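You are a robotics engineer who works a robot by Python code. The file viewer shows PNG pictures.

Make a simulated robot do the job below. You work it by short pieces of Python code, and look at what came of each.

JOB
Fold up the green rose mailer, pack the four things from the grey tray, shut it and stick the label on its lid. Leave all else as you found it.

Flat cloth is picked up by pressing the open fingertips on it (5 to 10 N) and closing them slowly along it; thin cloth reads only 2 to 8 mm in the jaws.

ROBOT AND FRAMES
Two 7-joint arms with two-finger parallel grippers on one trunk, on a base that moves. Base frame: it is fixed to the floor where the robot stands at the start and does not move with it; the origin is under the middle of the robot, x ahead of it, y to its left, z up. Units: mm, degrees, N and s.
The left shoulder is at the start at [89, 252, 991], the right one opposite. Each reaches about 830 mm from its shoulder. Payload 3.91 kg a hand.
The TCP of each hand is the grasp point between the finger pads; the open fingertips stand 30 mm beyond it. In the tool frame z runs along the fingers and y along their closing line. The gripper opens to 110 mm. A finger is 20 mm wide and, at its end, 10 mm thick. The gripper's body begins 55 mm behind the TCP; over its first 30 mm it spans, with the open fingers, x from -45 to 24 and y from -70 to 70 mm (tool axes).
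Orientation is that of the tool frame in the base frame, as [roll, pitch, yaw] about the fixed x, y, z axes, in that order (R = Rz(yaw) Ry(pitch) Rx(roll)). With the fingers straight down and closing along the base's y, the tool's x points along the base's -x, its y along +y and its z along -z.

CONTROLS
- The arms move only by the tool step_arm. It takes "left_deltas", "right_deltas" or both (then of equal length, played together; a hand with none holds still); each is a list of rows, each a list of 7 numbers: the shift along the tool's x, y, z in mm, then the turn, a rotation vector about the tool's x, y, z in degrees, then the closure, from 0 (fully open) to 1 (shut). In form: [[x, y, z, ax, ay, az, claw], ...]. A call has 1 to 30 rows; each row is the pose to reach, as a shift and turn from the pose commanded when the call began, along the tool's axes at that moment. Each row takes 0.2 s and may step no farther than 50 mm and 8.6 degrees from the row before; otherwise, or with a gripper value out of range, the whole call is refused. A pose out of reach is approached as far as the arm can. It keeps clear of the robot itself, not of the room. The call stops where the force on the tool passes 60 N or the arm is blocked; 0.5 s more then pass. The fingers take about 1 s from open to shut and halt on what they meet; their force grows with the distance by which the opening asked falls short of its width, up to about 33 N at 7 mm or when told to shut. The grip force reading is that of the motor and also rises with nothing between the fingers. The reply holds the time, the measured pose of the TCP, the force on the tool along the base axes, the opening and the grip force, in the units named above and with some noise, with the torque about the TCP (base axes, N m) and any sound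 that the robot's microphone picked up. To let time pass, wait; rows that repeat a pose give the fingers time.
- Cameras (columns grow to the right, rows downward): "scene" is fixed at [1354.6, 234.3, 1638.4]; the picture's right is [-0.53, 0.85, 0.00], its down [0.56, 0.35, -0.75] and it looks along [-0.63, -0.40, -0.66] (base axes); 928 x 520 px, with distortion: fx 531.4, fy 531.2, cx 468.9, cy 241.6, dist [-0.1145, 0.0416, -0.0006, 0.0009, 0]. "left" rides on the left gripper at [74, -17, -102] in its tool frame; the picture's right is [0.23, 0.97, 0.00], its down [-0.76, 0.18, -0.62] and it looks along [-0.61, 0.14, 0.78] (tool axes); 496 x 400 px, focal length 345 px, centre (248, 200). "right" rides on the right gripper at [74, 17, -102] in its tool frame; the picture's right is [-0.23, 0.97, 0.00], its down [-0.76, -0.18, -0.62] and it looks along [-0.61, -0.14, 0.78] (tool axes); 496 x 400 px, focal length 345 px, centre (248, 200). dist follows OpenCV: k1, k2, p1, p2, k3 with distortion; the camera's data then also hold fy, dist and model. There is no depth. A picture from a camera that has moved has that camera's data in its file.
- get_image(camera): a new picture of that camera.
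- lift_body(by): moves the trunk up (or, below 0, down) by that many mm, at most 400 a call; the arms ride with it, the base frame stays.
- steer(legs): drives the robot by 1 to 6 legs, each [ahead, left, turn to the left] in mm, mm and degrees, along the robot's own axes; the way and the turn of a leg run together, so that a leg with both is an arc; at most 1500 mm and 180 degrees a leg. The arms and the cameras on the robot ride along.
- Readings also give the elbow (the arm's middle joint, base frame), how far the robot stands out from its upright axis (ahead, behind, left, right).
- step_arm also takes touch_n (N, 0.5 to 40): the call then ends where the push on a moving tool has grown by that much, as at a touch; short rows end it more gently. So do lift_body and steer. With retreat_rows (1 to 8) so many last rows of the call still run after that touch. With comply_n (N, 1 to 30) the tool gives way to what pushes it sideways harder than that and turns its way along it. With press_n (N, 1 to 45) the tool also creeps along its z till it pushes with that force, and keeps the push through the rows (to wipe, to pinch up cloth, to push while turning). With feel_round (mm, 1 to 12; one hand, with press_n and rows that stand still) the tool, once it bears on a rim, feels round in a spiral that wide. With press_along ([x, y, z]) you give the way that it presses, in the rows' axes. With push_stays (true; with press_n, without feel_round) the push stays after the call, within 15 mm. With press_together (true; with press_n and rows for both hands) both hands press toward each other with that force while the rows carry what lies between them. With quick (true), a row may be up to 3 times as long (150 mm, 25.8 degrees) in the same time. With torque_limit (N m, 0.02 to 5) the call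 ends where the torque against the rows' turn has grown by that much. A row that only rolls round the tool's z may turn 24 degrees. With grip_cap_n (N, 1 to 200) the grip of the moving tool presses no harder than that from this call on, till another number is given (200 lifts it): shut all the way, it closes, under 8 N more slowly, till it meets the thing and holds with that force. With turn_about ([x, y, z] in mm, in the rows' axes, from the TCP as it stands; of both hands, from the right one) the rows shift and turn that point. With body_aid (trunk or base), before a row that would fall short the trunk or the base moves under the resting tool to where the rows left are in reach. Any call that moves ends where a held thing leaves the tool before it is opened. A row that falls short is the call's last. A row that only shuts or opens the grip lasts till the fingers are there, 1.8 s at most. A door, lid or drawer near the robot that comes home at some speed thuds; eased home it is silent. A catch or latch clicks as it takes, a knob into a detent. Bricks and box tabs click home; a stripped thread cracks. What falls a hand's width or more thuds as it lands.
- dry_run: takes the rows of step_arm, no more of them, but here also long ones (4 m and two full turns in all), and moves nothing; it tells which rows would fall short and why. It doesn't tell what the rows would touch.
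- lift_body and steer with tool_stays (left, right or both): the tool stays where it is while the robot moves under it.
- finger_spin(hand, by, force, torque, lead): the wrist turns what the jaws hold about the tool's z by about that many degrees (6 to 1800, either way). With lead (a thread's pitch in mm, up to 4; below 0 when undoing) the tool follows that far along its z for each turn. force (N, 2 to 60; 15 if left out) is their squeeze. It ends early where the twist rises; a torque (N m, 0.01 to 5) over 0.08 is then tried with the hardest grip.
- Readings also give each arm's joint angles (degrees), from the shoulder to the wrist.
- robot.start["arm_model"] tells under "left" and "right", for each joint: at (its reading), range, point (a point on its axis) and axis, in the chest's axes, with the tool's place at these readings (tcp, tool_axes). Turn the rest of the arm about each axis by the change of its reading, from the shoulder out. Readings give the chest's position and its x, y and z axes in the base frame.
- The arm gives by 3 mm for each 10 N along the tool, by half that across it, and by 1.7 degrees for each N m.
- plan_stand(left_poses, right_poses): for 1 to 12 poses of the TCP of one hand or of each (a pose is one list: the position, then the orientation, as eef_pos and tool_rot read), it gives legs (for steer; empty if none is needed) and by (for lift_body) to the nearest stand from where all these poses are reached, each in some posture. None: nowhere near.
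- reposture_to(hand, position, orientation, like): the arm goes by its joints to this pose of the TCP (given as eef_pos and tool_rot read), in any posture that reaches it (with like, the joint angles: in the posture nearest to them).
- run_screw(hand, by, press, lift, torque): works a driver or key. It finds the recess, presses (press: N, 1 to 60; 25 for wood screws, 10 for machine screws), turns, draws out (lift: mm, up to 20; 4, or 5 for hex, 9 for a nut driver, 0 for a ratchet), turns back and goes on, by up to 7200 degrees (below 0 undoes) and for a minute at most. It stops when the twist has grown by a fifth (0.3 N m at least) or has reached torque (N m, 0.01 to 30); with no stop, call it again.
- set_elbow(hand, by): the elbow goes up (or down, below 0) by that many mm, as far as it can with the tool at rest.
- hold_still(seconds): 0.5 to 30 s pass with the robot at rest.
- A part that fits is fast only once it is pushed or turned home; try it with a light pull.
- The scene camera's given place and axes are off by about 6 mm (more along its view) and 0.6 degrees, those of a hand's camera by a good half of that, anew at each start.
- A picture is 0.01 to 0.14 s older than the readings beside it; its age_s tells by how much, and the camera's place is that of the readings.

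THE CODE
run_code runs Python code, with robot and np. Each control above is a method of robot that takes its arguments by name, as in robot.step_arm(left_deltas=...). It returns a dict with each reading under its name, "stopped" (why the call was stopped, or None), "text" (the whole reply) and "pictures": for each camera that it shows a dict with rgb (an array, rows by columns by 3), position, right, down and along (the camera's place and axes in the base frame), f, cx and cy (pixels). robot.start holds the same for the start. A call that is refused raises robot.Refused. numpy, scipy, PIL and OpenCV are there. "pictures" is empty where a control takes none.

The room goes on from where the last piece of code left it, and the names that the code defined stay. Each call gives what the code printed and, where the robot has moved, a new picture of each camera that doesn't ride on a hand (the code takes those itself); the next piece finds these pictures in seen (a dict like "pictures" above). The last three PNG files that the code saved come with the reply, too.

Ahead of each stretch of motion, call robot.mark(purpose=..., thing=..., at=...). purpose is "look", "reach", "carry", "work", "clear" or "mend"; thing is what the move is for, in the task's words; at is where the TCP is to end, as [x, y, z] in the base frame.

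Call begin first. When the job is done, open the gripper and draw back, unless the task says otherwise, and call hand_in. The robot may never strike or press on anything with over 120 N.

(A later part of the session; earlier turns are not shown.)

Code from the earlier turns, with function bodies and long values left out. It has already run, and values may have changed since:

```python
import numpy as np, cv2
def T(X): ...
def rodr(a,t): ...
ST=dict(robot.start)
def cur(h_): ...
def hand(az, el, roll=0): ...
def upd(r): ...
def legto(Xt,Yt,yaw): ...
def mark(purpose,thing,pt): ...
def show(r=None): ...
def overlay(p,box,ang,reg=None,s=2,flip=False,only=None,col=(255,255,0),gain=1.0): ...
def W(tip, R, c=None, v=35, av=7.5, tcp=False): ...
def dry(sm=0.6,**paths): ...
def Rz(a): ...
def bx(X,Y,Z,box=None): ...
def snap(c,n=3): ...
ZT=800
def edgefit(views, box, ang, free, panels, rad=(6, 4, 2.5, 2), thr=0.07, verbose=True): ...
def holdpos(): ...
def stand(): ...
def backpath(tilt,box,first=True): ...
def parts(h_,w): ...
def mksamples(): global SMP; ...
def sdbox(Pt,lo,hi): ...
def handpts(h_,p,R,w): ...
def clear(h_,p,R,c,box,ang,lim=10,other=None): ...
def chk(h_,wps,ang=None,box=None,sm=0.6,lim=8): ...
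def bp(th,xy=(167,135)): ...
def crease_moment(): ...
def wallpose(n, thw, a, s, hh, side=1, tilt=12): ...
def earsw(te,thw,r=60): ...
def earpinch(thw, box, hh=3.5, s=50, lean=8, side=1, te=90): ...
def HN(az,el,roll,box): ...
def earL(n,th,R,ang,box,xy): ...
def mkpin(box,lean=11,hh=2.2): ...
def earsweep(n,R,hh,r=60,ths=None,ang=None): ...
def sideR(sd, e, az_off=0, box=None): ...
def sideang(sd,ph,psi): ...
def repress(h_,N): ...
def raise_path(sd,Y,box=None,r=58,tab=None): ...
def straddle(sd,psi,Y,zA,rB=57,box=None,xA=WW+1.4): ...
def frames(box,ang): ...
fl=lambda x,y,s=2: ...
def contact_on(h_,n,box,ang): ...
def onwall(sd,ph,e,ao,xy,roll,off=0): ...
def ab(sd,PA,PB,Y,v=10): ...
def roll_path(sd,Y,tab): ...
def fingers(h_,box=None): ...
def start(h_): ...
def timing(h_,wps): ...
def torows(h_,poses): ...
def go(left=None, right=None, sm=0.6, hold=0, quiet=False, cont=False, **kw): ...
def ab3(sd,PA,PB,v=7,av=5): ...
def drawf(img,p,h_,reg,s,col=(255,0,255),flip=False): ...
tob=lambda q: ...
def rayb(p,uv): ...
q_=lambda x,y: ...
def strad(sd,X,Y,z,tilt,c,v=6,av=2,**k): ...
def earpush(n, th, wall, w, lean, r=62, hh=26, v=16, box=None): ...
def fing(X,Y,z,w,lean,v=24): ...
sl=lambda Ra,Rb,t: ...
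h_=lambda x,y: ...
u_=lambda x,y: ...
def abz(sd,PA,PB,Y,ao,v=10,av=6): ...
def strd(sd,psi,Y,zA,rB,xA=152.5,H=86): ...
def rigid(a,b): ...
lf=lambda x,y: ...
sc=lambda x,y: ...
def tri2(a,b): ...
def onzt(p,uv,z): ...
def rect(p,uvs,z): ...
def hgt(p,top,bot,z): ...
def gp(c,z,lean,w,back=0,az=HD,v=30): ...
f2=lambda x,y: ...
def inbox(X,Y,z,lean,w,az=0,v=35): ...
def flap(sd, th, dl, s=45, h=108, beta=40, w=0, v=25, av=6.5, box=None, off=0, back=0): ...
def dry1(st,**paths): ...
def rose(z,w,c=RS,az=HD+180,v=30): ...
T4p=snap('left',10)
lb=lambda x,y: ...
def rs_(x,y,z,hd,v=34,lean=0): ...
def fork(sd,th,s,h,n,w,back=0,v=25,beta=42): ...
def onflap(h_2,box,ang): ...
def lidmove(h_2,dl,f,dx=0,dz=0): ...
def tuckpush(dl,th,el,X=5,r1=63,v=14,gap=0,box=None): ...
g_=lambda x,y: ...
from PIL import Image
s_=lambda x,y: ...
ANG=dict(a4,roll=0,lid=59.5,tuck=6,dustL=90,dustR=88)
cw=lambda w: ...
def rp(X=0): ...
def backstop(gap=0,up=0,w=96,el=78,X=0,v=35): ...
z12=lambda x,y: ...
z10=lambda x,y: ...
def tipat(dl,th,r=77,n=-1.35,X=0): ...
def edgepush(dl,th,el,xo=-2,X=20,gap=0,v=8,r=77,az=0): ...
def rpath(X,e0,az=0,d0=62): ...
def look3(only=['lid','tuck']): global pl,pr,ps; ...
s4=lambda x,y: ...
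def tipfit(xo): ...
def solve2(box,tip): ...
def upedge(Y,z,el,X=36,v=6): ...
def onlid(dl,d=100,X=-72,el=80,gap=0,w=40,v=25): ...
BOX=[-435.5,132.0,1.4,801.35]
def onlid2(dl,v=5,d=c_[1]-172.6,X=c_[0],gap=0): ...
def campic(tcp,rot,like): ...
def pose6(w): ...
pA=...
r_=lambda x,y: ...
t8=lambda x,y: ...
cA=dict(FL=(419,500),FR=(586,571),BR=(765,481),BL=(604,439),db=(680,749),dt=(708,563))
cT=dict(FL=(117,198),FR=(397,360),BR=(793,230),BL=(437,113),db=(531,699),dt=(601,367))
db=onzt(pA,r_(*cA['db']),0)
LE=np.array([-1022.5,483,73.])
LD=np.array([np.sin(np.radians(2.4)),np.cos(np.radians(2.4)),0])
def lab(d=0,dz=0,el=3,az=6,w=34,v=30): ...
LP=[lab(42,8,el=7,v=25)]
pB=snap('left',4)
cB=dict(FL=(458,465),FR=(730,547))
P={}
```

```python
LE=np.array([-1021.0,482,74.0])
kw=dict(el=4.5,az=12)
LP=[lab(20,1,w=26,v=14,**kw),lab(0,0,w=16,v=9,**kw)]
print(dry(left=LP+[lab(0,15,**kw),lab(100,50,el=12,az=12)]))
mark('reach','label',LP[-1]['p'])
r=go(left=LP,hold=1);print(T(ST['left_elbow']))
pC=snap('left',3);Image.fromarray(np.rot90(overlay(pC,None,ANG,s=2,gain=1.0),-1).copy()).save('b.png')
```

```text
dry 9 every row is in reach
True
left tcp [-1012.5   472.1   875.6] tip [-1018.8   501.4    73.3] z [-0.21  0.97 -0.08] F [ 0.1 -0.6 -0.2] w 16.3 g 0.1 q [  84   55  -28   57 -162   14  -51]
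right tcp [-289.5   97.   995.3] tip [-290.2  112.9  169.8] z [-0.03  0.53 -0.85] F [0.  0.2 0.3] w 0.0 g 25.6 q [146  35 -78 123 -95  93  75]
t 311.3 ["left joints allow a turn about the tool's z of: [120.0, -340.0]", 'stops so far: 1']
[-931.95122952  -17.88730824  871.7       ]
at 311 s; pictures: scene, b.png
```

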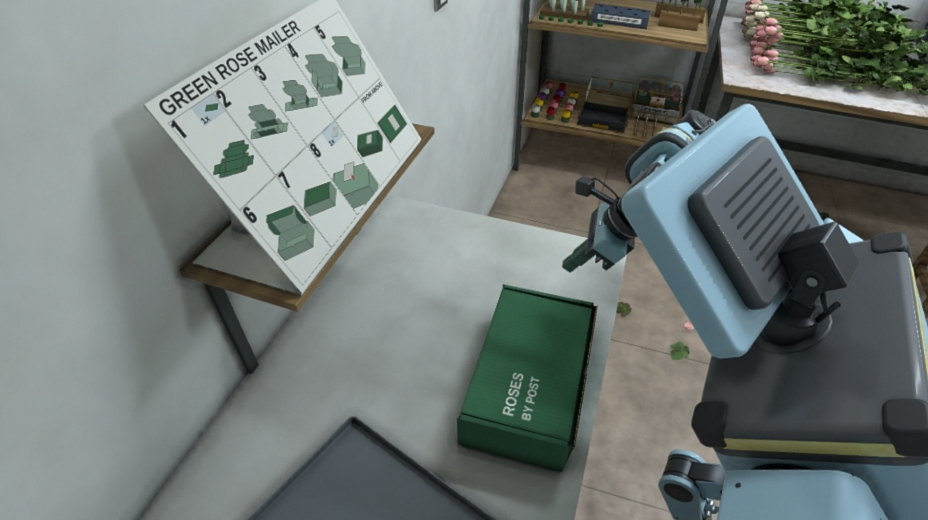

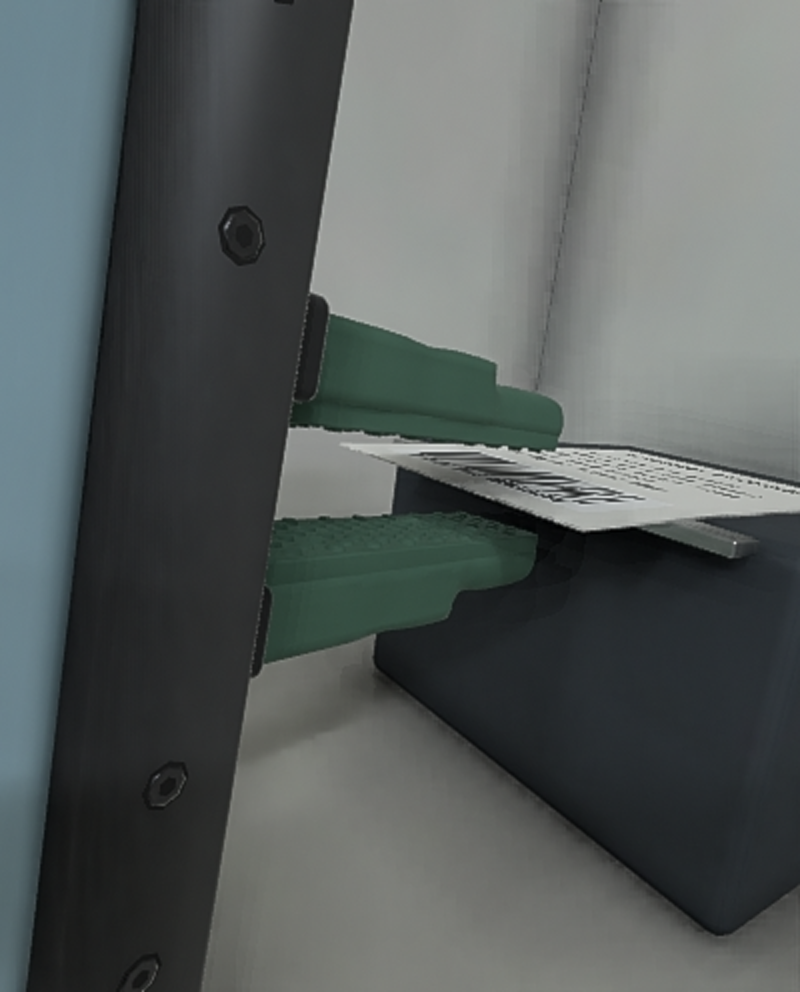

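```python
mark('reach','label',lab(0,2,**kw)['p'])
w=lab(0,2,w=0,**kw);w['t']=4
r=go(left=[w],hold=2,grip_cap_n=20);print(T(ST['left_elbow']))
mark('carry','label',lab(0,24,**kw)['p'])
r=go(left=[lab(2,24,w=0,v=5,el=6,az=12)],hold=2,touch_n=12);print(T(ST['left_elbow']))
pD=snap('left',3);Image.fromarray(np.rot90(overlay(pD,None,ANG,s=2,gain=1.0),-1).copy()).save('b.png')
```

```text
left tcp [-1015.    473.4   879.4] tip [-1021.1   502.6    77.2] z [-0.21  0.98 -0.07] F [0.8 0.7 3.2] w 0.7 g 5.2 q [  83   54  -24   56 -158   14  -59]
right tcp [-289.2   96.7  995.2] tip [-290.   112.6  169.7] z [-0.03  0.53 -0.85] F [ 0.3 -0.6  0. ] w 0.0 g 25.7 q [146  35 -79 123 -95  92  75]
t 312.6 ['left_mean force: [0.13, -0.67, 2.78]', 'right_mean force: [-0.13, -0.18, -0.18]', "left joints allow a turn about the tool's z of: [130.0, -340.0]", 'stops so far: 1']
[-925.42593828  -13.91986898  864.9       ]
left tcp [-1016.7   470.8   898.6] tip [-1022.9   500.     95.3] z [-0.21  0.97 -0.11] F [ 0.8 -0.5 -0.9] w 0.4 g 5.0 q [  86   57  -28   59 -152   18  -60]
right tcp [-289.5   97.   995.3] tip [-290.2  112.9  169.8] z [-0.03  0.53 -0.85] F [-0.7  0.6 -0.6] w 0.0 g 25.5 q [146  35 -79 123 -95  92  75]
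t 314.2 ['left_mean force: [0.1, -0.31, -0.09]', 'right_mean force: [0.06, -0.22, -0.3]', "left joints allow a turn about the tool's z of: [140.0, -320.0]", 'stops so far: 1']
[-939.47226641  -17.49487472  887.1       ]
at 314 s; pictures: scene, b.png
```

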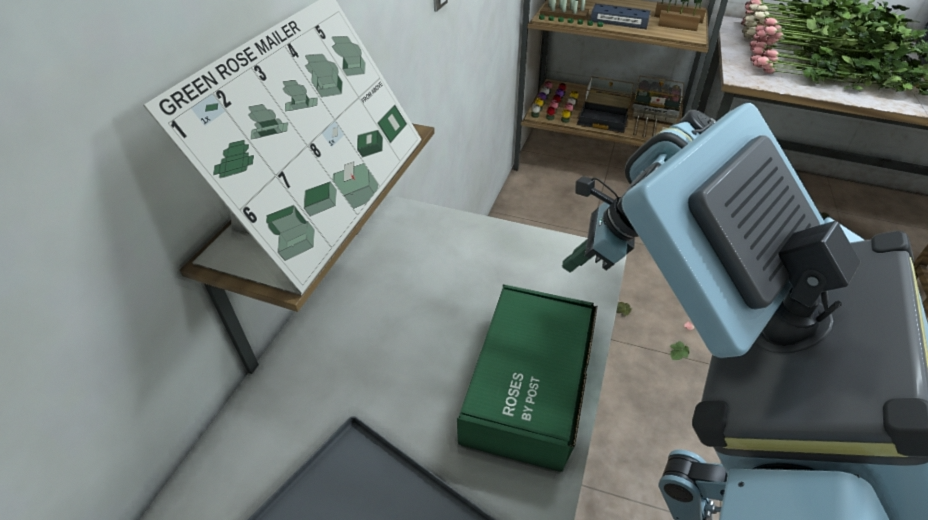

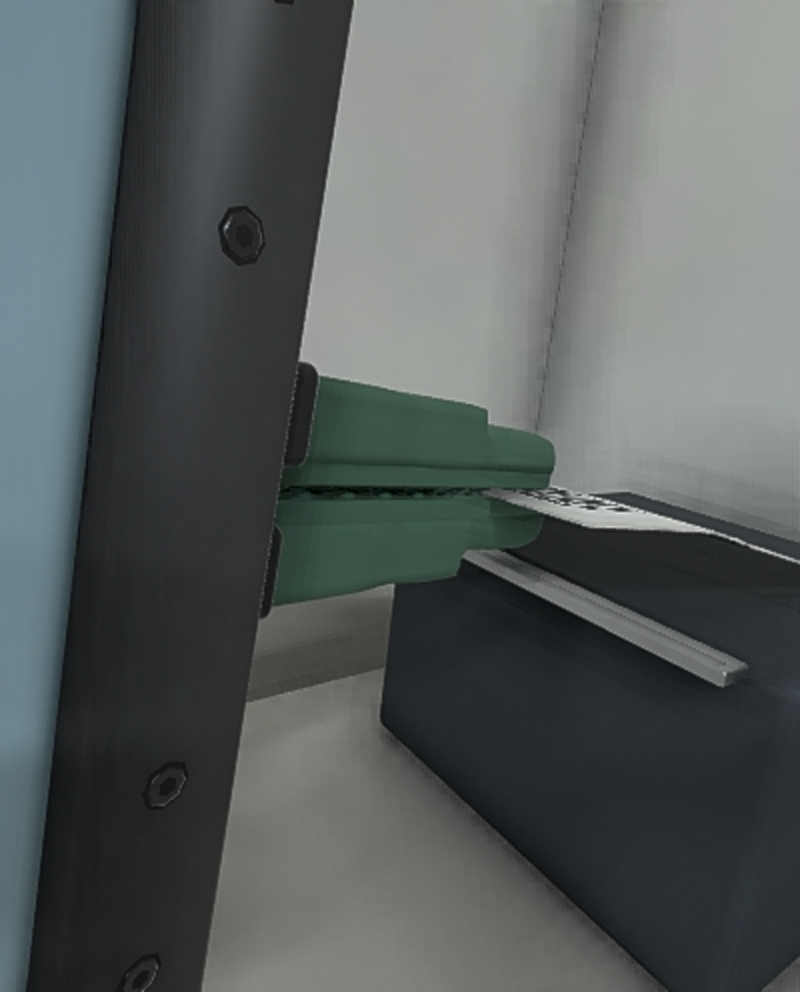

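```python
LP=[lab(4,55,w=0,v=8,el=6,az=12),W(LE+[22,-25,100],hand(12,6,90),1.0,v=14)]
print(dry(left=LP))
mark('carry','label',LP[-1]['p'])
r=go(left=LP[:1],hold=0,touch_n=6,quiet=True)
if not r['stopped']: r=go(left=LP[1:],hold=1,touch_n=6,quiet=True)
show(r);print(T(ST['left_elbow']))
pD=snap('left',3);Image.fromarray(np.rot90(overlay(pD,None,ANG,s=2,gain=1.0),-1).copy()).save('b.png')
```

```text
dry 9 every row is in reach
True
left tcp [-989.7  428.6  972.4] tip [-995.9  457.8  169.3] z [-0.21  0.97 -0.1 ] F [-0.5 -0.3  0. ] w 0.4 g 4.8 q [  80   64  -21   79 -154   33  -53]
right tcp [-289.5   97.   995.3] tip [-290.2  112.9  169.8] z [-0.03  0.53 -0.85] F [ 0.6 -0.6  0.5] w 0.0 g 26.0 q [146  35 -78 123 -95  93  75]
t 319.1 ["left joints allow a turn about the tool's z of: [150.0, -290.0]", 'stops so far: 1']
[-967.62131224  -48.09881596  894.3       ]
at 319 s; pictures: scene, b.png
```

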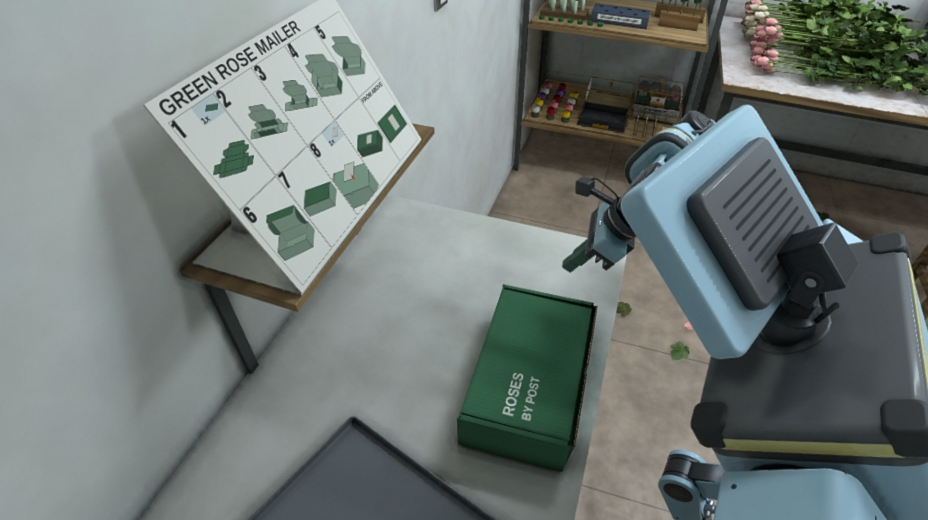

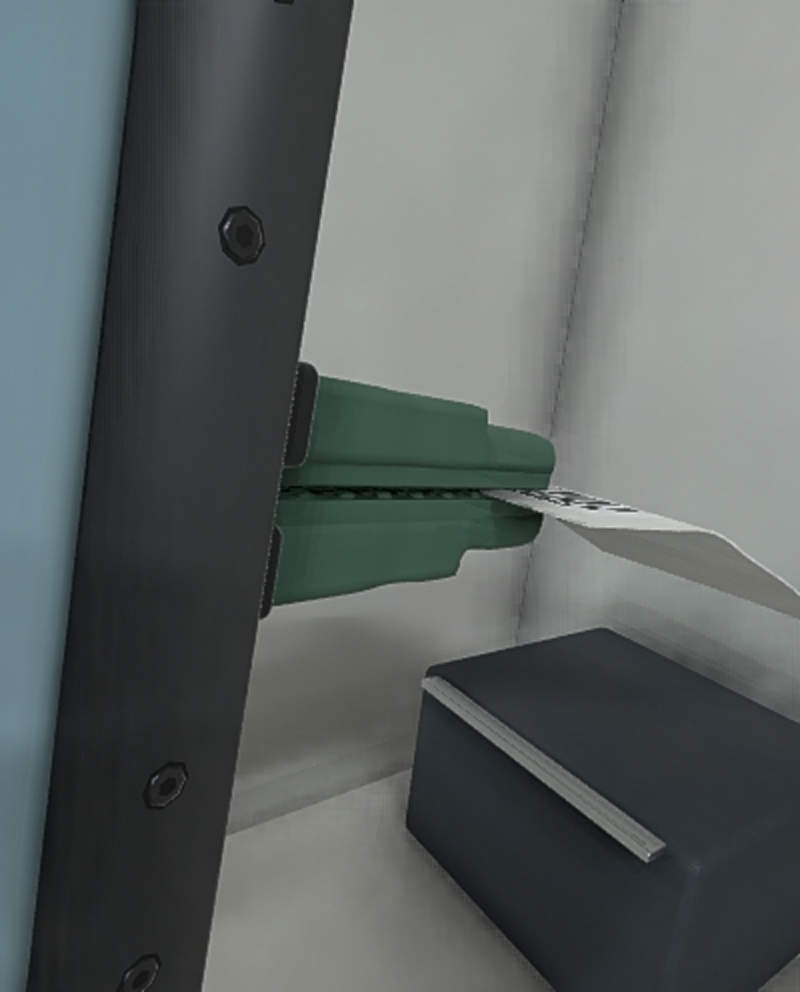

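```python
pL,RL=cur('left')
def inhand(pic,uv,yoff=0):
    o,d=rayb(pic,uv);o=RL.T@(o-pL);d=RL.T@d;t=(yoff-o[1])/d[1];return (o+t*d).round(1)
print('FR',inhand(pD,r_(586,528)),'hinge',inhand(pD,r_(719,533)))
# from the pickup: label corners in the hand
p0=np.array([-1015.0,473.4,879.4]);R0=hand(12,4.2,90)
for k in P: print(k,(R0.T@(P[k][0]+[0,0,ZT]-p0)).round(1))
LAZ=14.4;LEh=R0.T@(LE+[0,0,ZT]-p0);LEh[1]=0;print(LEh)
def place(Yf,zf,tilt,X=20,w=0,v=25,yaw=0):
    # front-edge middle of the label at box (X,Yf,zf); label plane pitched nose-down by tilt
    Rl=Rz(BOX[2]+yaw)@rodr([1.,0,0],-np.radians(tilt));R_=Rl@hand(LAZ,0,90)
    return dict(p=bx(X,Yf,zf)+[0,0,ZT]-R_@LEh,R=R_,c=cw(w),v=v,av=6)
def press(Y,gap=0,X=20,el=62,w=36,v=25):
    R_=Rz(BOX[2])@hand(0,el);return W(bx(X,Y,87.5+gap)+R_[:,0]*9,R_,cw(w),v=v)
for st in [(-440,-500,-9.6),(-420,-500,-6),(-420,-520,-4)]:
    s0=stand();Rd=Rz(st[2]-s0[2]);A1=dict(p=Rd@(pL-[s0[0],s0[1],0])+[st[0],st[1],0],R=Rd@RL,c=1.0,v=35,av=7)
    print(st,A1['p'].round(),dry1(st,left=[A1,place(-20,180,8,X=-280,v=50),place(-60,165,10,v=50),place(-59,105,14),place(-110,110,14,w=8)]))
print(clear('left',place(-59,105,14)['p'],place(-59,105,14)['R'],1,BOX,ANG,30))
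```

```text
FR [31.4  0.  -5.8] hinge [40.8 -0.  33.5]
FL [-40.7   3.7  18.3]
FR [32.7  6.   1.3]
[-4.08084506  0.         10.02908486]
(-440, -500, -9.6) [-966.  283.  972.] dry 17 left hand would fall short: row 2, 3, 4, 5, 6, 7, 8, 9, 10, 11, 12, 13, 14, 15, 16, 17 (row 2: joint 5 at its end (1 is at the shoulder); short by 12.0 mm and 0.0 
(-420, -500, -6) [-994.  249.  972.] dry 17 left hand would fall short: row 2, 3, 4, 5, 6, 7, 8, 9, 10, 11, 12, 13, 14, 15, 16, 17 (row 2: joint 5 at its end (1 is at the shoulder); short by 3.0 mm and 0.0 d
(-420, -520, -4) [-1020.   208.   972.] dry 18 left hand would fall short: row 3, 4, 5, 6, 7, 8, 9, 10, 11, 12, 13, 14, 15, 16, 17, 18 (row 3: joint 5 at its end (1 is at the shoulder); short by 48.0 mm and 0.0
{'fing:front': 12, 'fing:lid': 5, 'fing:tuck': 11}
at 319 s; pictures: scene
```

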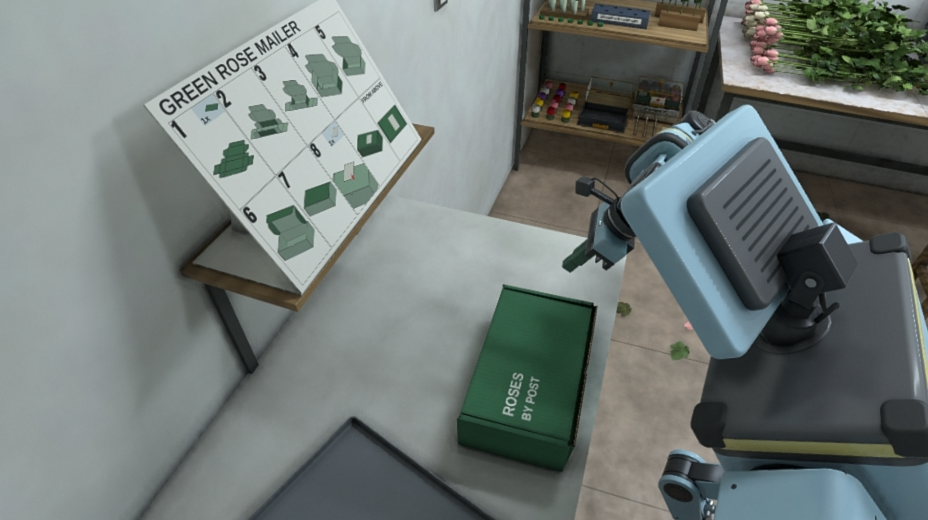

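```python
for st in [(-440,-500,-9.6),(-400,-510,-8),(-380,-520,-4)]:
  for tl in (24,30,36):
    s0=stand();Rd=Rz(st[2]-s0[2]);A1=dict(p=Rd@(pL-[s0[0],s0[1],0])+[st[0],st[1],0],R=Rd@RL,c=1.0,v=35,av=7)
    print(st,tl,dry1(st,left=[A1,place(100,190,tl*.75,X=-420,v=50),place(-20,200,tl,X=-220,v=50),place(-55,175,tl,v=50),place(-55,110,tl),place(-110,140,tl,w=8)]))
```

```text
(-440, -500, -9.6) 24 dry 18 every row is in reach
(-440, -500, -9.6) 30 dry 18 every row is in reach
(-440, -500, -9.6) 36 dry 19 left hand would fall short: row 15, 16, 17, 18 (row 15: the arm would meet the other arm; short by 4.0 mm and 0.0 degrees; another posture of the arm reaches the l
(-400, -510, -8) 24 dry 17 every row is in reach
(-400, -510, -8) 30 dry 18 every row is in reach
(-400, -510, -8) 36 dry 19 every row is in reach
(-380, -520, -4) 24 dry 18 every row is in reach
(-380, -520, -4) 30 dry 18 every row is in reach
(-380, -520, -4) 36 dry 19 every row is in reach
at 319 s; pictures: scene
```

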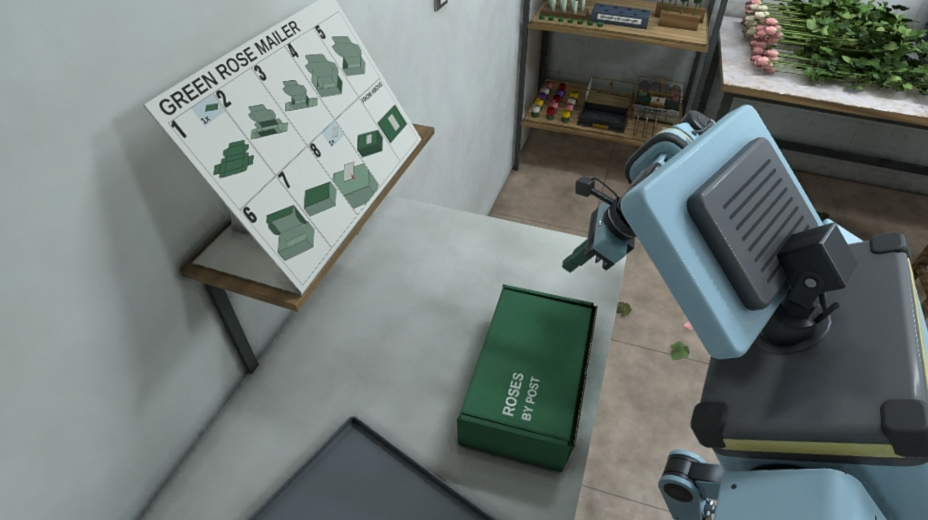

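```python
st=(-410,-503,-8)
s0=stand();Rd=Rz(st[2]-s0[2]);pR,RR=cur('right')
A2=dict(p=Rd@(pR-[s0[0],s0[1],0])+[st[0],st[1],0],R=Rd@RR,c=1.0,v=35,av=7)
res=dry1(st,right=[A2,press(60,90,X=95),press(45,25),press(45,-4),press(-45,-4)]);print(res,A2['p'])
if 'every' in res:
    mark('carry','label',place(-57,106,24)['p'])
    r=upd(robot.steer(legs=[legto(*st)]));show(r);print(stand(),T(ST['left_elbow']))
    LP=[place(90,185,16,X=-410,v=40),place(-15,200,24,X=-220,v=45),place(-45,188,24,X=-50,v=40),place(-50,182,24,v=25)]
    RP=[press(60,90,X=100,v=25)]
    print(dry(left=LP,right=RP))
    print(clear('left',LP[-1]['p'],LP[-1]['R'],1,BOX,ANG,60,other=(RP[-1]['p'],RP[-1]['R'],36)))
```

```text
dry 19 every row is in reach [-248.52304877  -46.50676432  995.3       ]
left tcp [-961.4  264.8  972.6] tip [-968.4  293.8  169.5] z [-0.23  0.97 -0.1 ] F [0.1 0.1 0.2] w 0.4 g 4.8 q [  80   64  -21   79 -154   33  -53]
right tcp [-249.2  -47.9  995.4] tip [-250.4  -32.1  170. ] z [-0.04  0.53 -0.85] F [-0.6 -0.7 -0.3] w 0.0 g 26.2 q [146  35 -78 123 -95  93  75]
t 320.8 ['stops so far: 1']
[-411.8890985 -506.972771    -8.2      ] [-923.13684736 -209.73307094  893.8       ]
dry 16 every row is in reach
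True
{'body:other': 53}
at 321 s; pictures: scene
```

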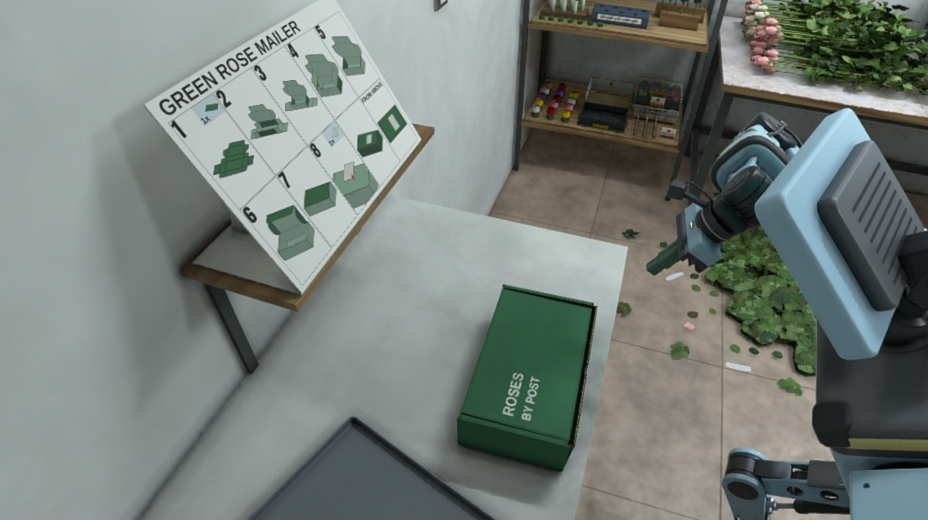

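```python
b8,a8=edgefit([snap('scene',4)],BOX,dict(ANG,lid=90,tuck=88),['x','y','yaw'],['back','outL','outR','front'],rad=(3,2,2))
LP=[place(90,190,16,X=-410,v=40),place(-15,208,24,X=-220,v=45),place(-45,200,24,X=-50,v=40),place(-50,194,24,v=25)]
RP=[press(62,92,X=105,v=25),dict(press(62,92,X=105),t=4)]
mark('carry','label',place(-57,106,24)['p'])
r=go(left=LP,right=RP,hold=2);print(T(ST['left_elbow']))
ps=snap('scene',4);pl=snap('left',3);pr=snap('right',3)
Image.fromarray(overlay(ps,None,ANG,reg=(440,240,720,500),s=4,gain=1.1)).save('a.png')
Image.fromarray(np.rot90(overlay(pl,None,ANG,s=2,gain=1.0),-1).copy()).save('b.png')
Image.fromarray(overlay(pr,BOX,ANG,s=2,gain=1.0,only=['lid'])).save('c.png')
```

```text
{'x': -436.1, 'y': 132.8, 'yaw': 2.0} rms 0.24 {'back': 31, 'outL': 25, 'outR': 4, 'front': 30}
left tcp [-406.1   74.   999. ] tip [-414.2  100.4  187.2] z [-0.27  0.88 -0.39] F [-0.7  0.4 -0.9] w 0.4 g 4.8 q [ 148   15  -98  109 -132  110   13]
right tcp [-332.9  190.  1012.4] tip [-333.2  204.   185.9] z [-0.01  0.47 -0.88] F [ 1.1 -0.7  0.1] w 36.2 g 0.1 q [144  -3 -84  46 -99  85  40]
t 325.3 ['left_mean force: [-0.16, -0.14, -0.01]', 'right_mean force: [-0.13, 0.1, -0.06]', "left joints allow a turn about the tool's z of: [190.0, -160.0]", "right joints allow a turn about the tool's z of: [130.0, -210.0]", 'stops so far: 1']
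[-662.56830018  -70.58680898 1107.7       ]
at 325 s; pictures: scene, a.png, b.png, c.png
```

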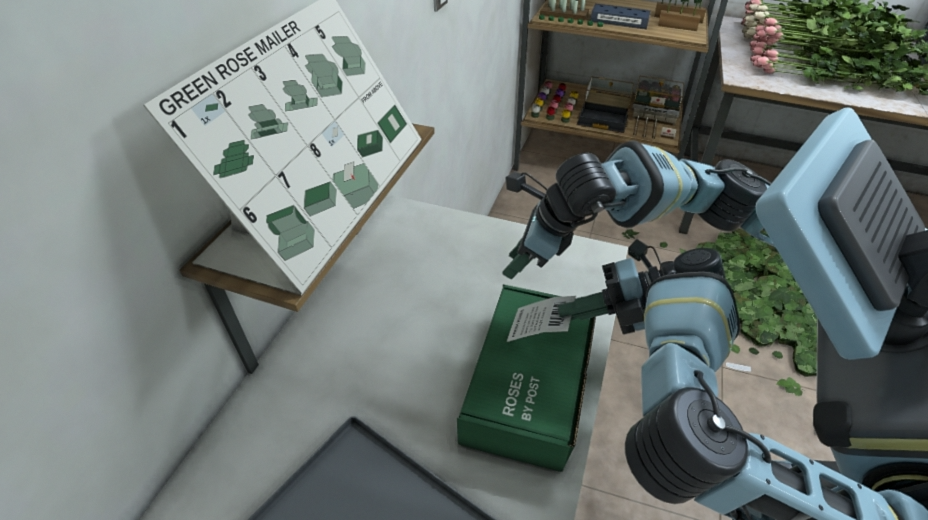

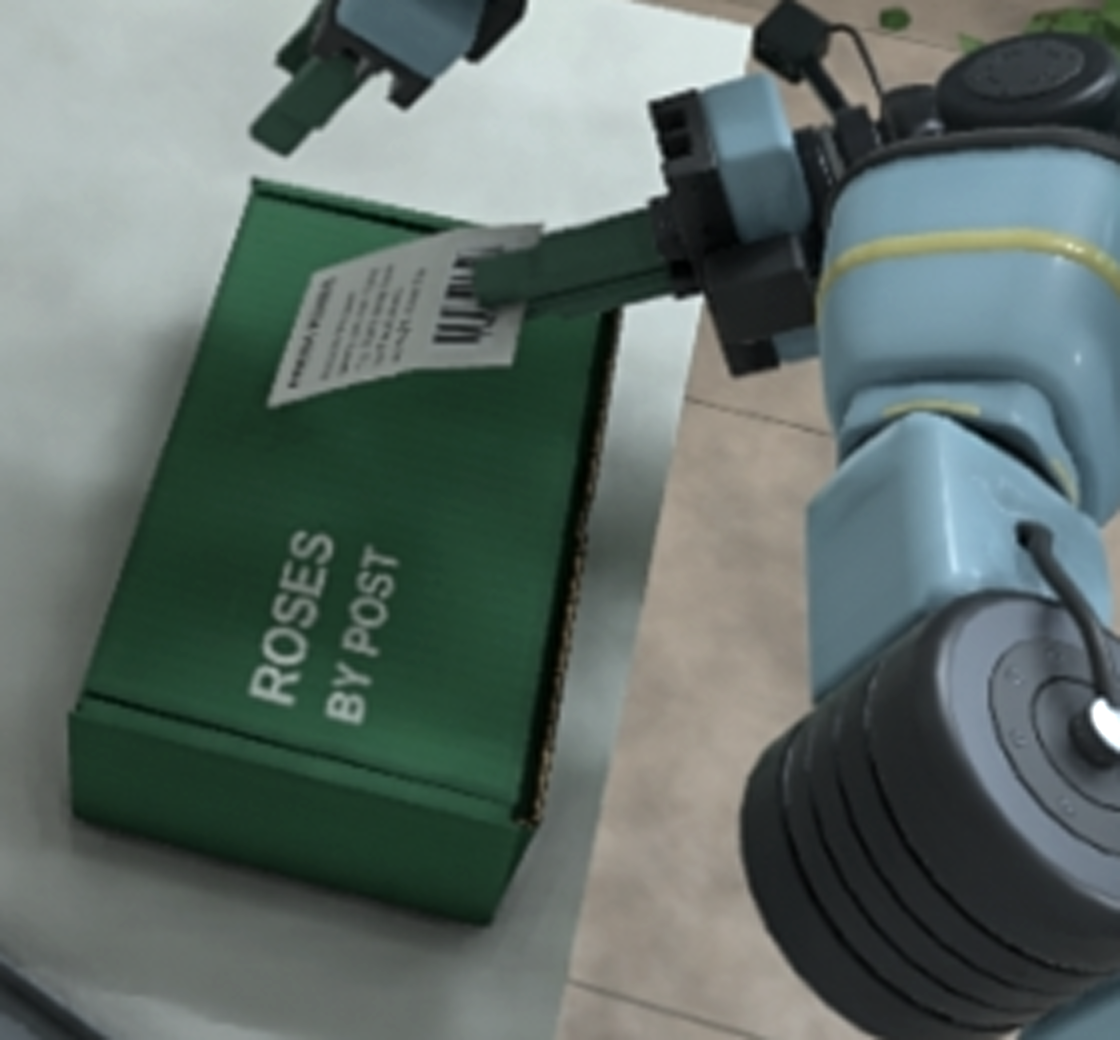

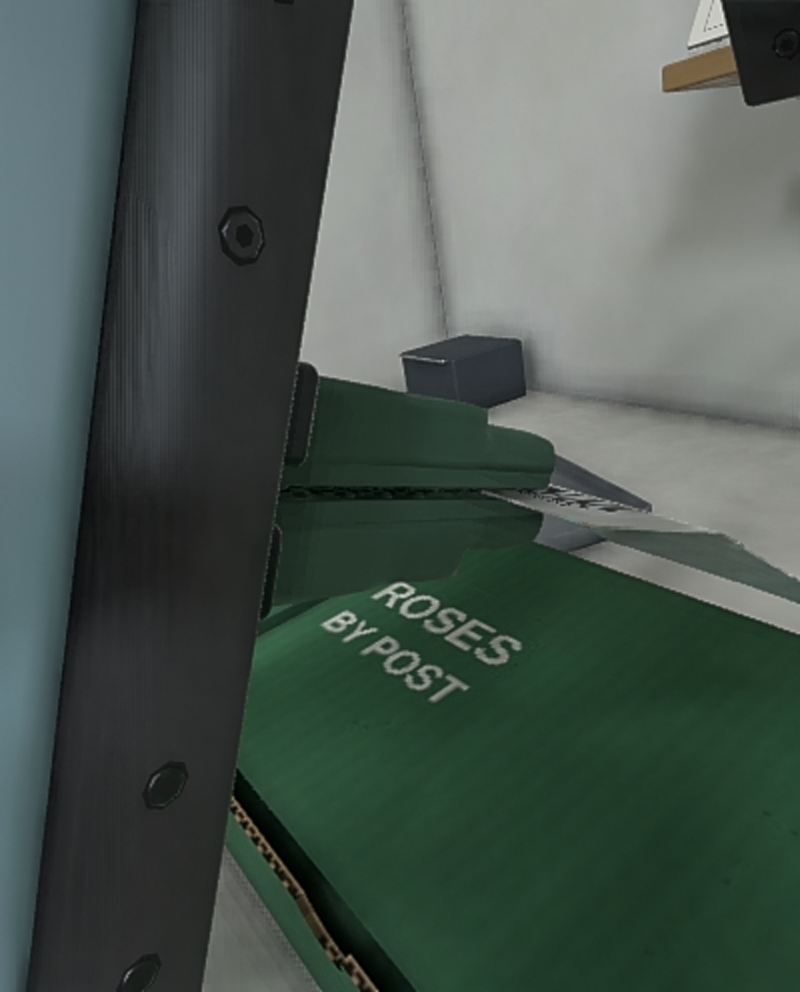

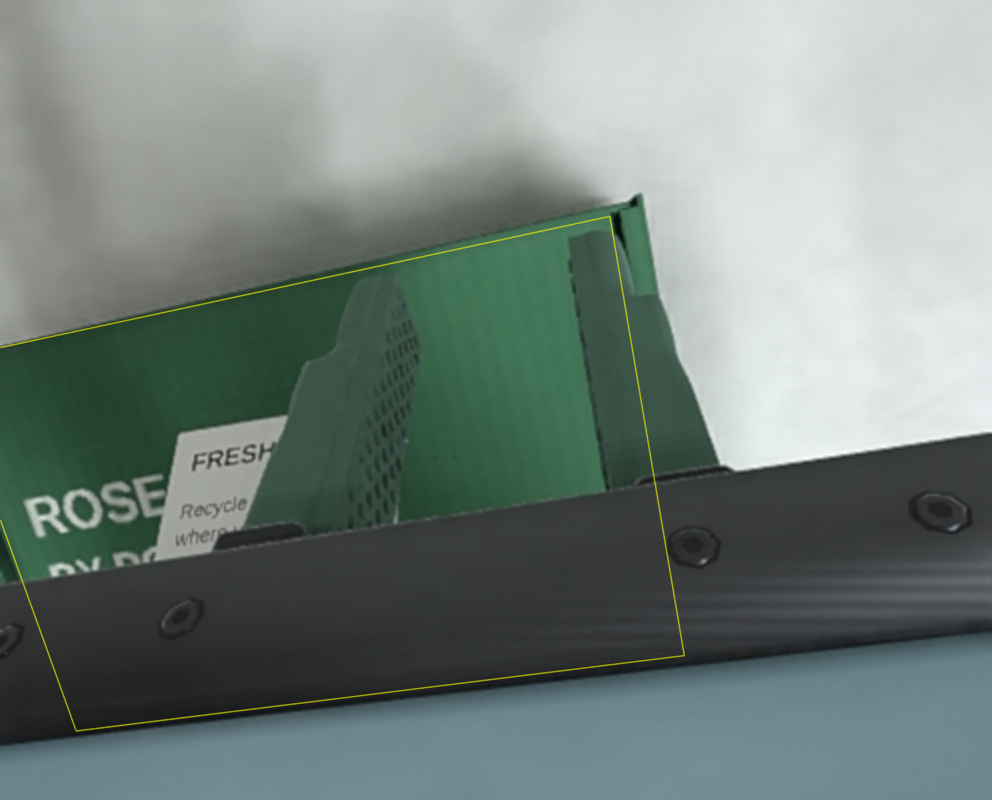

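```python
BOX=[-435.9,132.6,1.8,801.35];ANG.update(lid=90,tuck=88)
pL,RL=cur('left')
BLc,e=tri2((pr,h_(178,432)),(ps,s4(269,408)));print('BL',tob(BLc+[0,0,ZT]),e)
print('BR',tob(onzt(ps,s4(313,273),BLc[2])+[0,0,ZT]),'edge',tob(onzt(pr,h_(287,415),BLc[2])+[0,0,ZT]))
for k,uv in dict(FL=(511,366),FR=(544,223),HL=(410,370)).items():
    q=inhand(ps,s4(*uv));print(k,q,tob(pL+RL@q))
for k,uv in dict(FR=(586,528),HR=(722,533)).items():
    q=inhand(pl,r_(*uv));print(k,q,tob(pL+RL@q))
print(tob(pL+RL@LEh))
```

```text
BL [-15.5  44.1 130.6] 2.6
BR [ 61.6  41.4 130.6] edge [ 22.7  43.5 130.6]
FL [-42.7   0.   20.7] [-18.5 -50.4 195.2]
FR [31.9  0.   1. ] [ 58.6 -51.7 195.3]
HL [-32.    0.   60.7] [-17.7 -12.6 178.4]
FR [34.3  0.  -3.5] [ 62.1 -55.2 196.9]
HR [43.8  0.  37.1] [ 61.5 -17.1 179.9]
[ 21.5 -51.5 195.5]
at 325 s; pictures: none, as the robot has not moved
```

```python
kw=dict(X=18.5,yaw=0.8)
LP=[place(-37,166,24,v=18,**kw),place(-35,152,24,v=9,**kw),place(-44.5,139,24,v=9,**kw),place(-52,124,24,v=9,**kw),place(-55,109,24,v=8,**kw)]
RP=[dict(press(60,85,X=95,el=64),t=4),press(44,30,X=24,el=66,v=22)]
print(dry(left=LP,right=RP+[press(40,-3,el=66)]))
w=press(38,0,el=66)
print(clear('left',LP[-1]['p'],LP[-1]['R'],1,BOX,ANG,60,other=(w['p'],w['R'],36)))
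mark('carry','label',LP[-1]['p'])
r=go(left=LP,right=RP,hold=2)
def look4():
    global ps,pl,pr
    ps=snap('scene',4);pl=snap('left',3);pr=snap('right',3)
    Image.fromarray(overlay(ps,None,ANG,reg=(440,240,720,500),s=4,gain=1.1)).save('a.png')
    Image.fromarray(np.rot90(overlay(pl,None,ANG,s=2,gain=1.0),-1).copy()).save('b.png')
    Image.fromarray(overlay(pr,BOX,ANG,s=2,gain=1.0,only=['lid'])).save('c.png')
look4()
```

```text
dry 10 right hand would fall short: row 8, 9, 10 (row 8: the arm would meet the robot's body; short by 24.0 mm and 0.0 degrees; the last pose is in reach with the trunk moved by 150.0 mm; with body_aid the robot looks for a place from which the rows are in reach)
False
{'fing:front': 21, 'body:front': 35, 'fing:lid': 7, 'body:lid': 43, 'fing:tuck': 19, 'body:tuck': 40, 'fing:other': 33, 'body:other': 41}
left tcp [-407.7   73.1  917.7] tip [-416.5   99.3  105.9] z [-0.3   0.87 -0.39] F [-0.3  0.2  0.4] w 0.4 g 4.7 q [ 148   11 -111  111 -131  106   27]
right tcp [-387.9  180.1  964.3] tip [-388.4  192.9  137.2] z [-0.02  0.43 -0.9 ] F [ 0.2  0.8 -0.4] w 36.2 g 0.1 q [140  -9 -85  44 -99  84  44]
t 327.5 ["right hand out of reach, approached as far as the arm can: row 8 (row 8: the arm would meet the robot's body; short by 12.0 mm and 0.0 degrees)", "left joints allow a turn about the tool's z of: [210.0, -150.0]", "right joints allow a turn about the tool's z of: [130.0, -190.0]", 'stops so far: 1']
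at 327 s; pictures: scene, a.png, b.png, c.png
```

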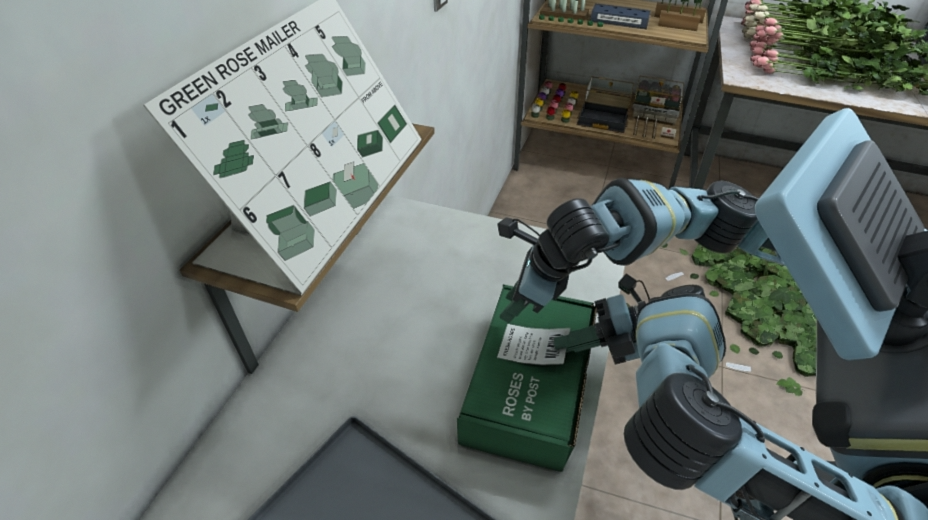

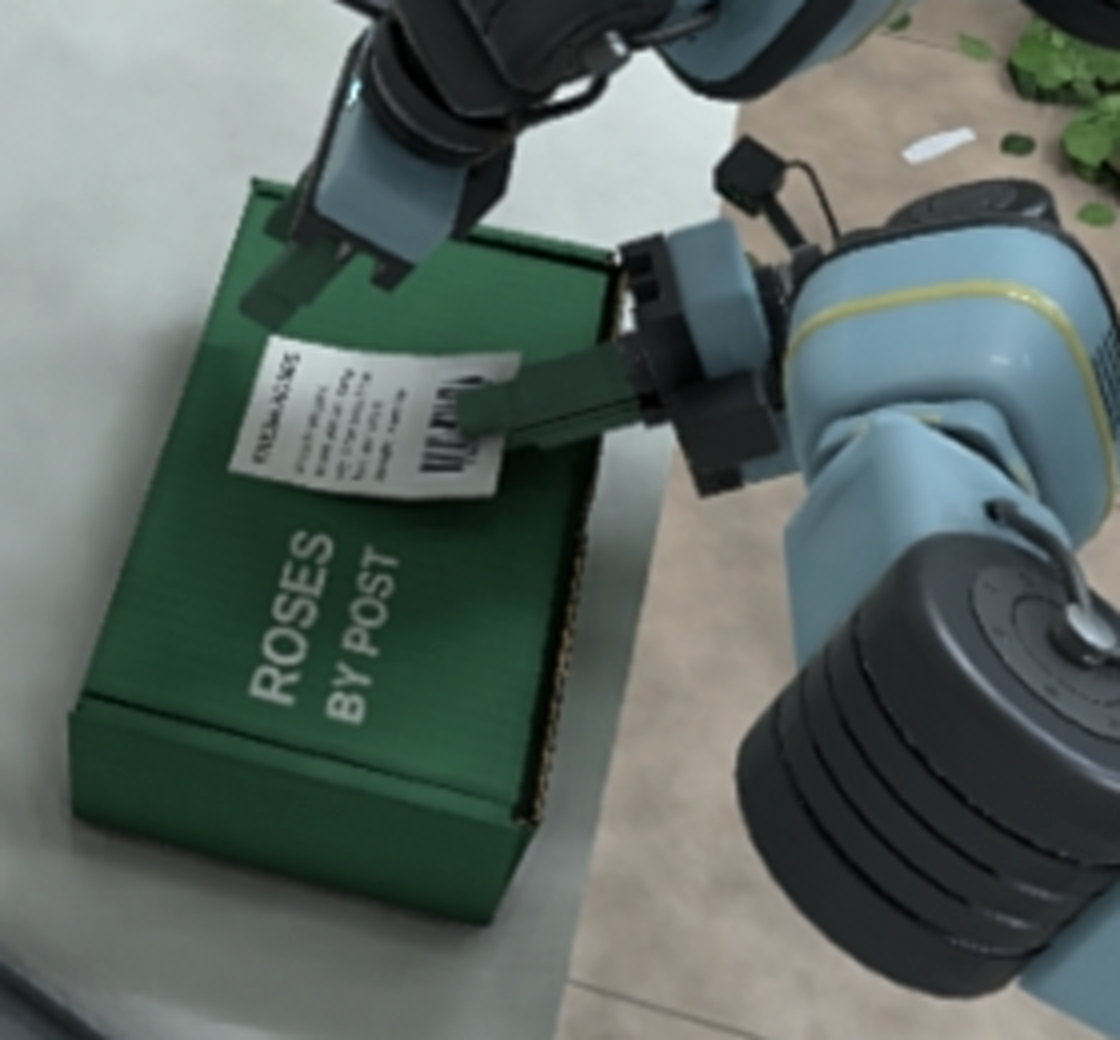

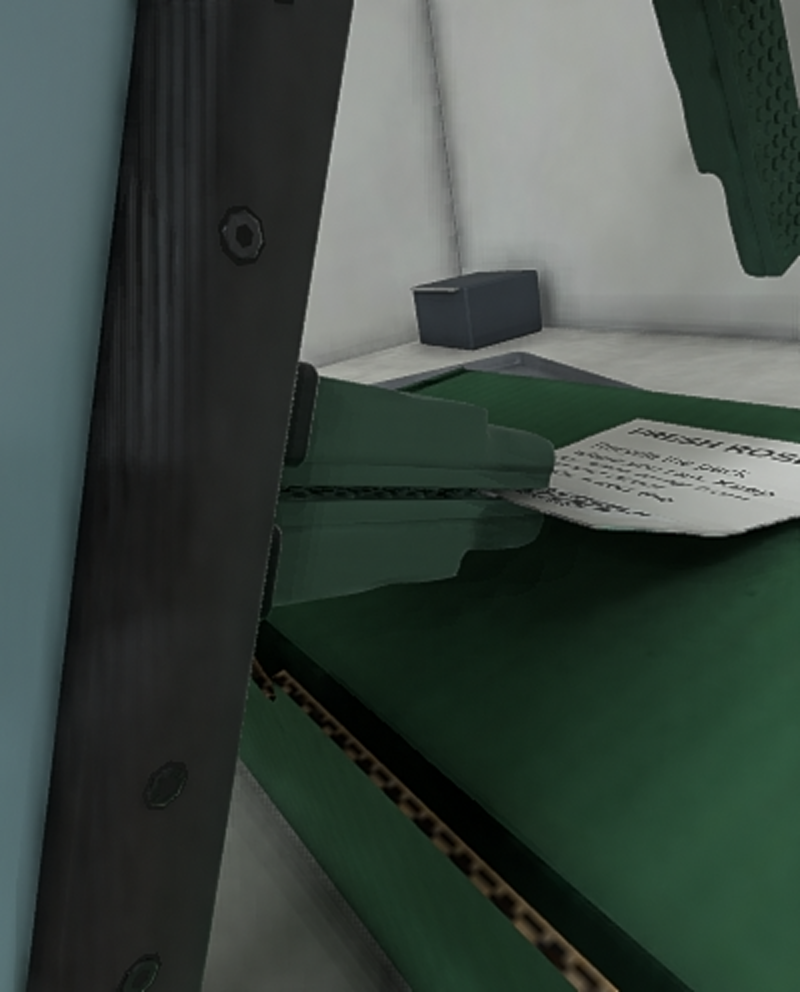

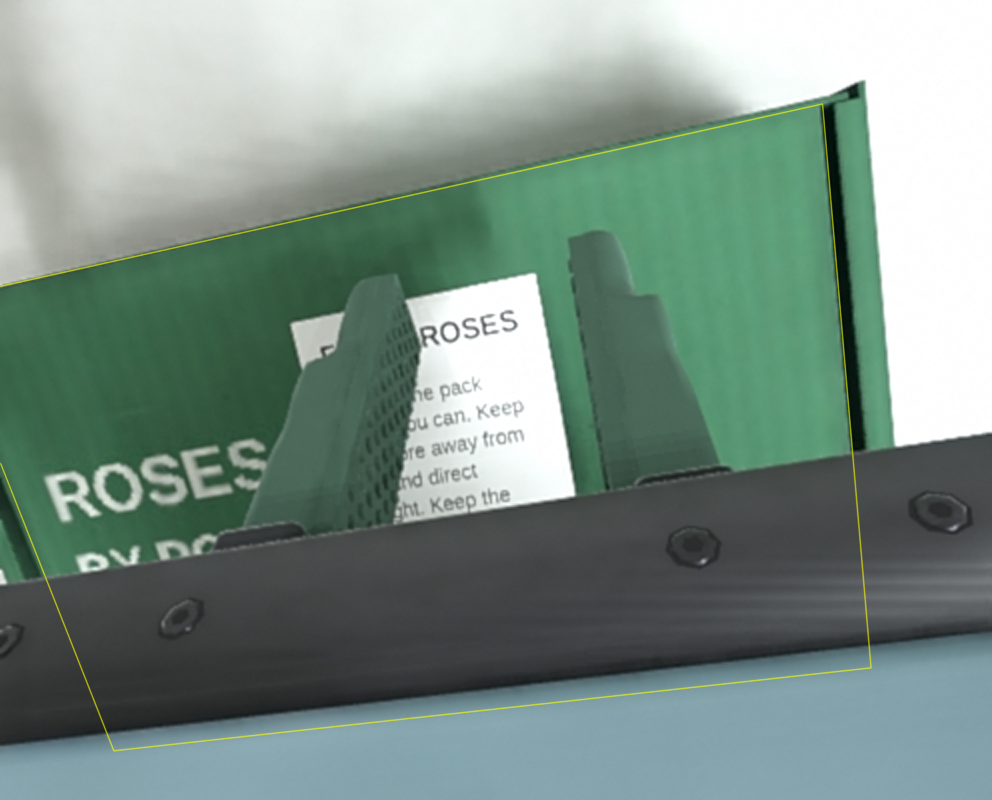

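```python
for uv in [(291,323),(536,273),(577,496)]: print(tob(onzt(pr,h_(*uv),87.3)+[0,0,ZT]))
for uv in [(229,470),(269,335)]: print(tob(onzt(ps,s4(*uv),87.3)+[0,0,ZT]))
def press(Y,gap=0,X=20,el=62,w=36,v=25,az=0):
    R_=Rz(BOX[2]+az)@hand(0,el);return W(bx(X,Y,87.0+gap)+R_[:,0]*9,R_,cw(w),v=v)
for az,el in [(0,55),(12,58),(20,58),(28,60),(20,52)]:
    print(az,el,dry1(stand(),right=[press(42,20,az=az,el=el),press(42,-3,az=az,el=el),press(5,12,az=az,el=el),press(2,-3,az=az,el=el)])[:110])
    w=press(42,0,az=az,el=el);print(clear('right',w['p'],w['R'],w['c'],BOX,ANG,35))
```

```text
[-22.1  57.5  87.3]
[53.9 57.8 87.3]
[ 53.8 -11.9  87.3]
[-19.4  56.7  87.3]
[57.4 58.  87.3]
0 55 dry 5 every row is in reach
{'fing:back': 31, 'fing:lid': 3, 'body:other': 11, 'wrist:other': 12}
12 58 dry 5 every row is in reach
{'fing:back': 25, 'fing:lid': 1, 'body:other': 17, 'wrist:other': 21}
20 58 dry 6 every row is in reach
{'fing:back': 23, 'fing:lid': 1, 'body:other': 16, 'wrist:other': 18}
28 60 dry 7 every row is in reach
{'fing:back': 20, 'fing:lid': 2, 'body:other': 19, 'wrist:other': 23}
20 52 dry 7 every row is in reach
{'fing:back': 24, 'fing:lid': 1, 'fing:other': 32, 'body:other': 6, 'wrist:other': 3}
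at 327 s; pictures: scene
```

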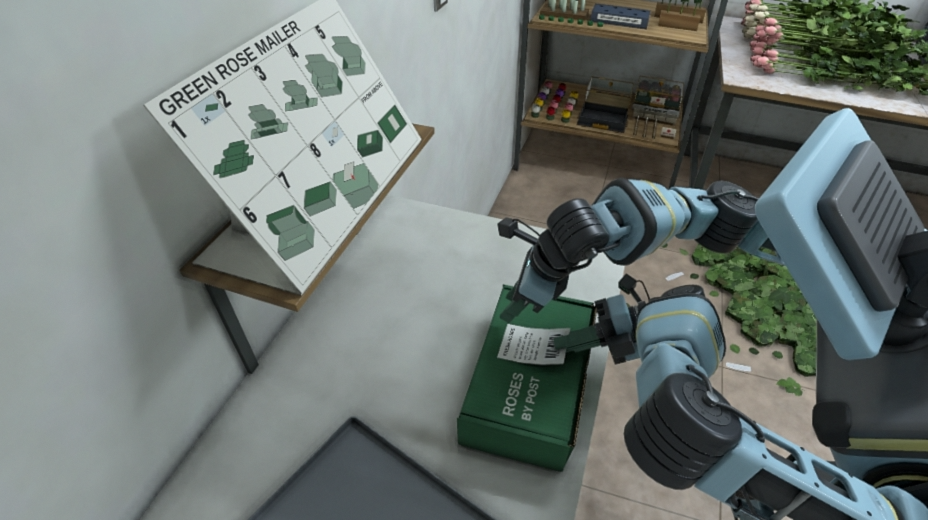

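```python
pk=dict(az=14,el=60,X=18,w=36)
RP=[press(43,22,v=22,**pk),press(41,4,v=12,**pk)]
if dry(right=RP+[press(41,-4,**pk)]):
    mark('work','label',press(41,0,**pk)['p'])
    r=go(right=RP,quiet=True)
    r=go(right=[press(41,-4,v=2.5,**pk)],hold=2,cont=True,touch_n=10)
    look4()
```

```text
dry 4 every row is in reach
left tcp [-407.6   73.1  918.1] tip [-416.4   99.3  106.3] z [-0.29  0.87 -0.39] F [ 0.3  0.7 -0.5] w 0.4 g 4.2 q [ 148   11 -111  111 -131  106   27]
right tcp [-417.3  165.8  918.1] tip [-421.4  180.1   92. ] z [-0.13  0.48 -0.87] F [-0.1  0.3  4.9] w 36.2 g 0.1 q [ 135   -4  -86   59 -103   74   41]
t 330.0 ['left_mean force: [0.12, -0.63, 0.26]', 'right_mean force: [0.52, -1.22, 4.0]', "right joints allow a turn about the tool's z of: [130.0, -210.0]", 'stops so far: 1']
at 330 s; pictures: scene, a.png, b.png, c.png
```

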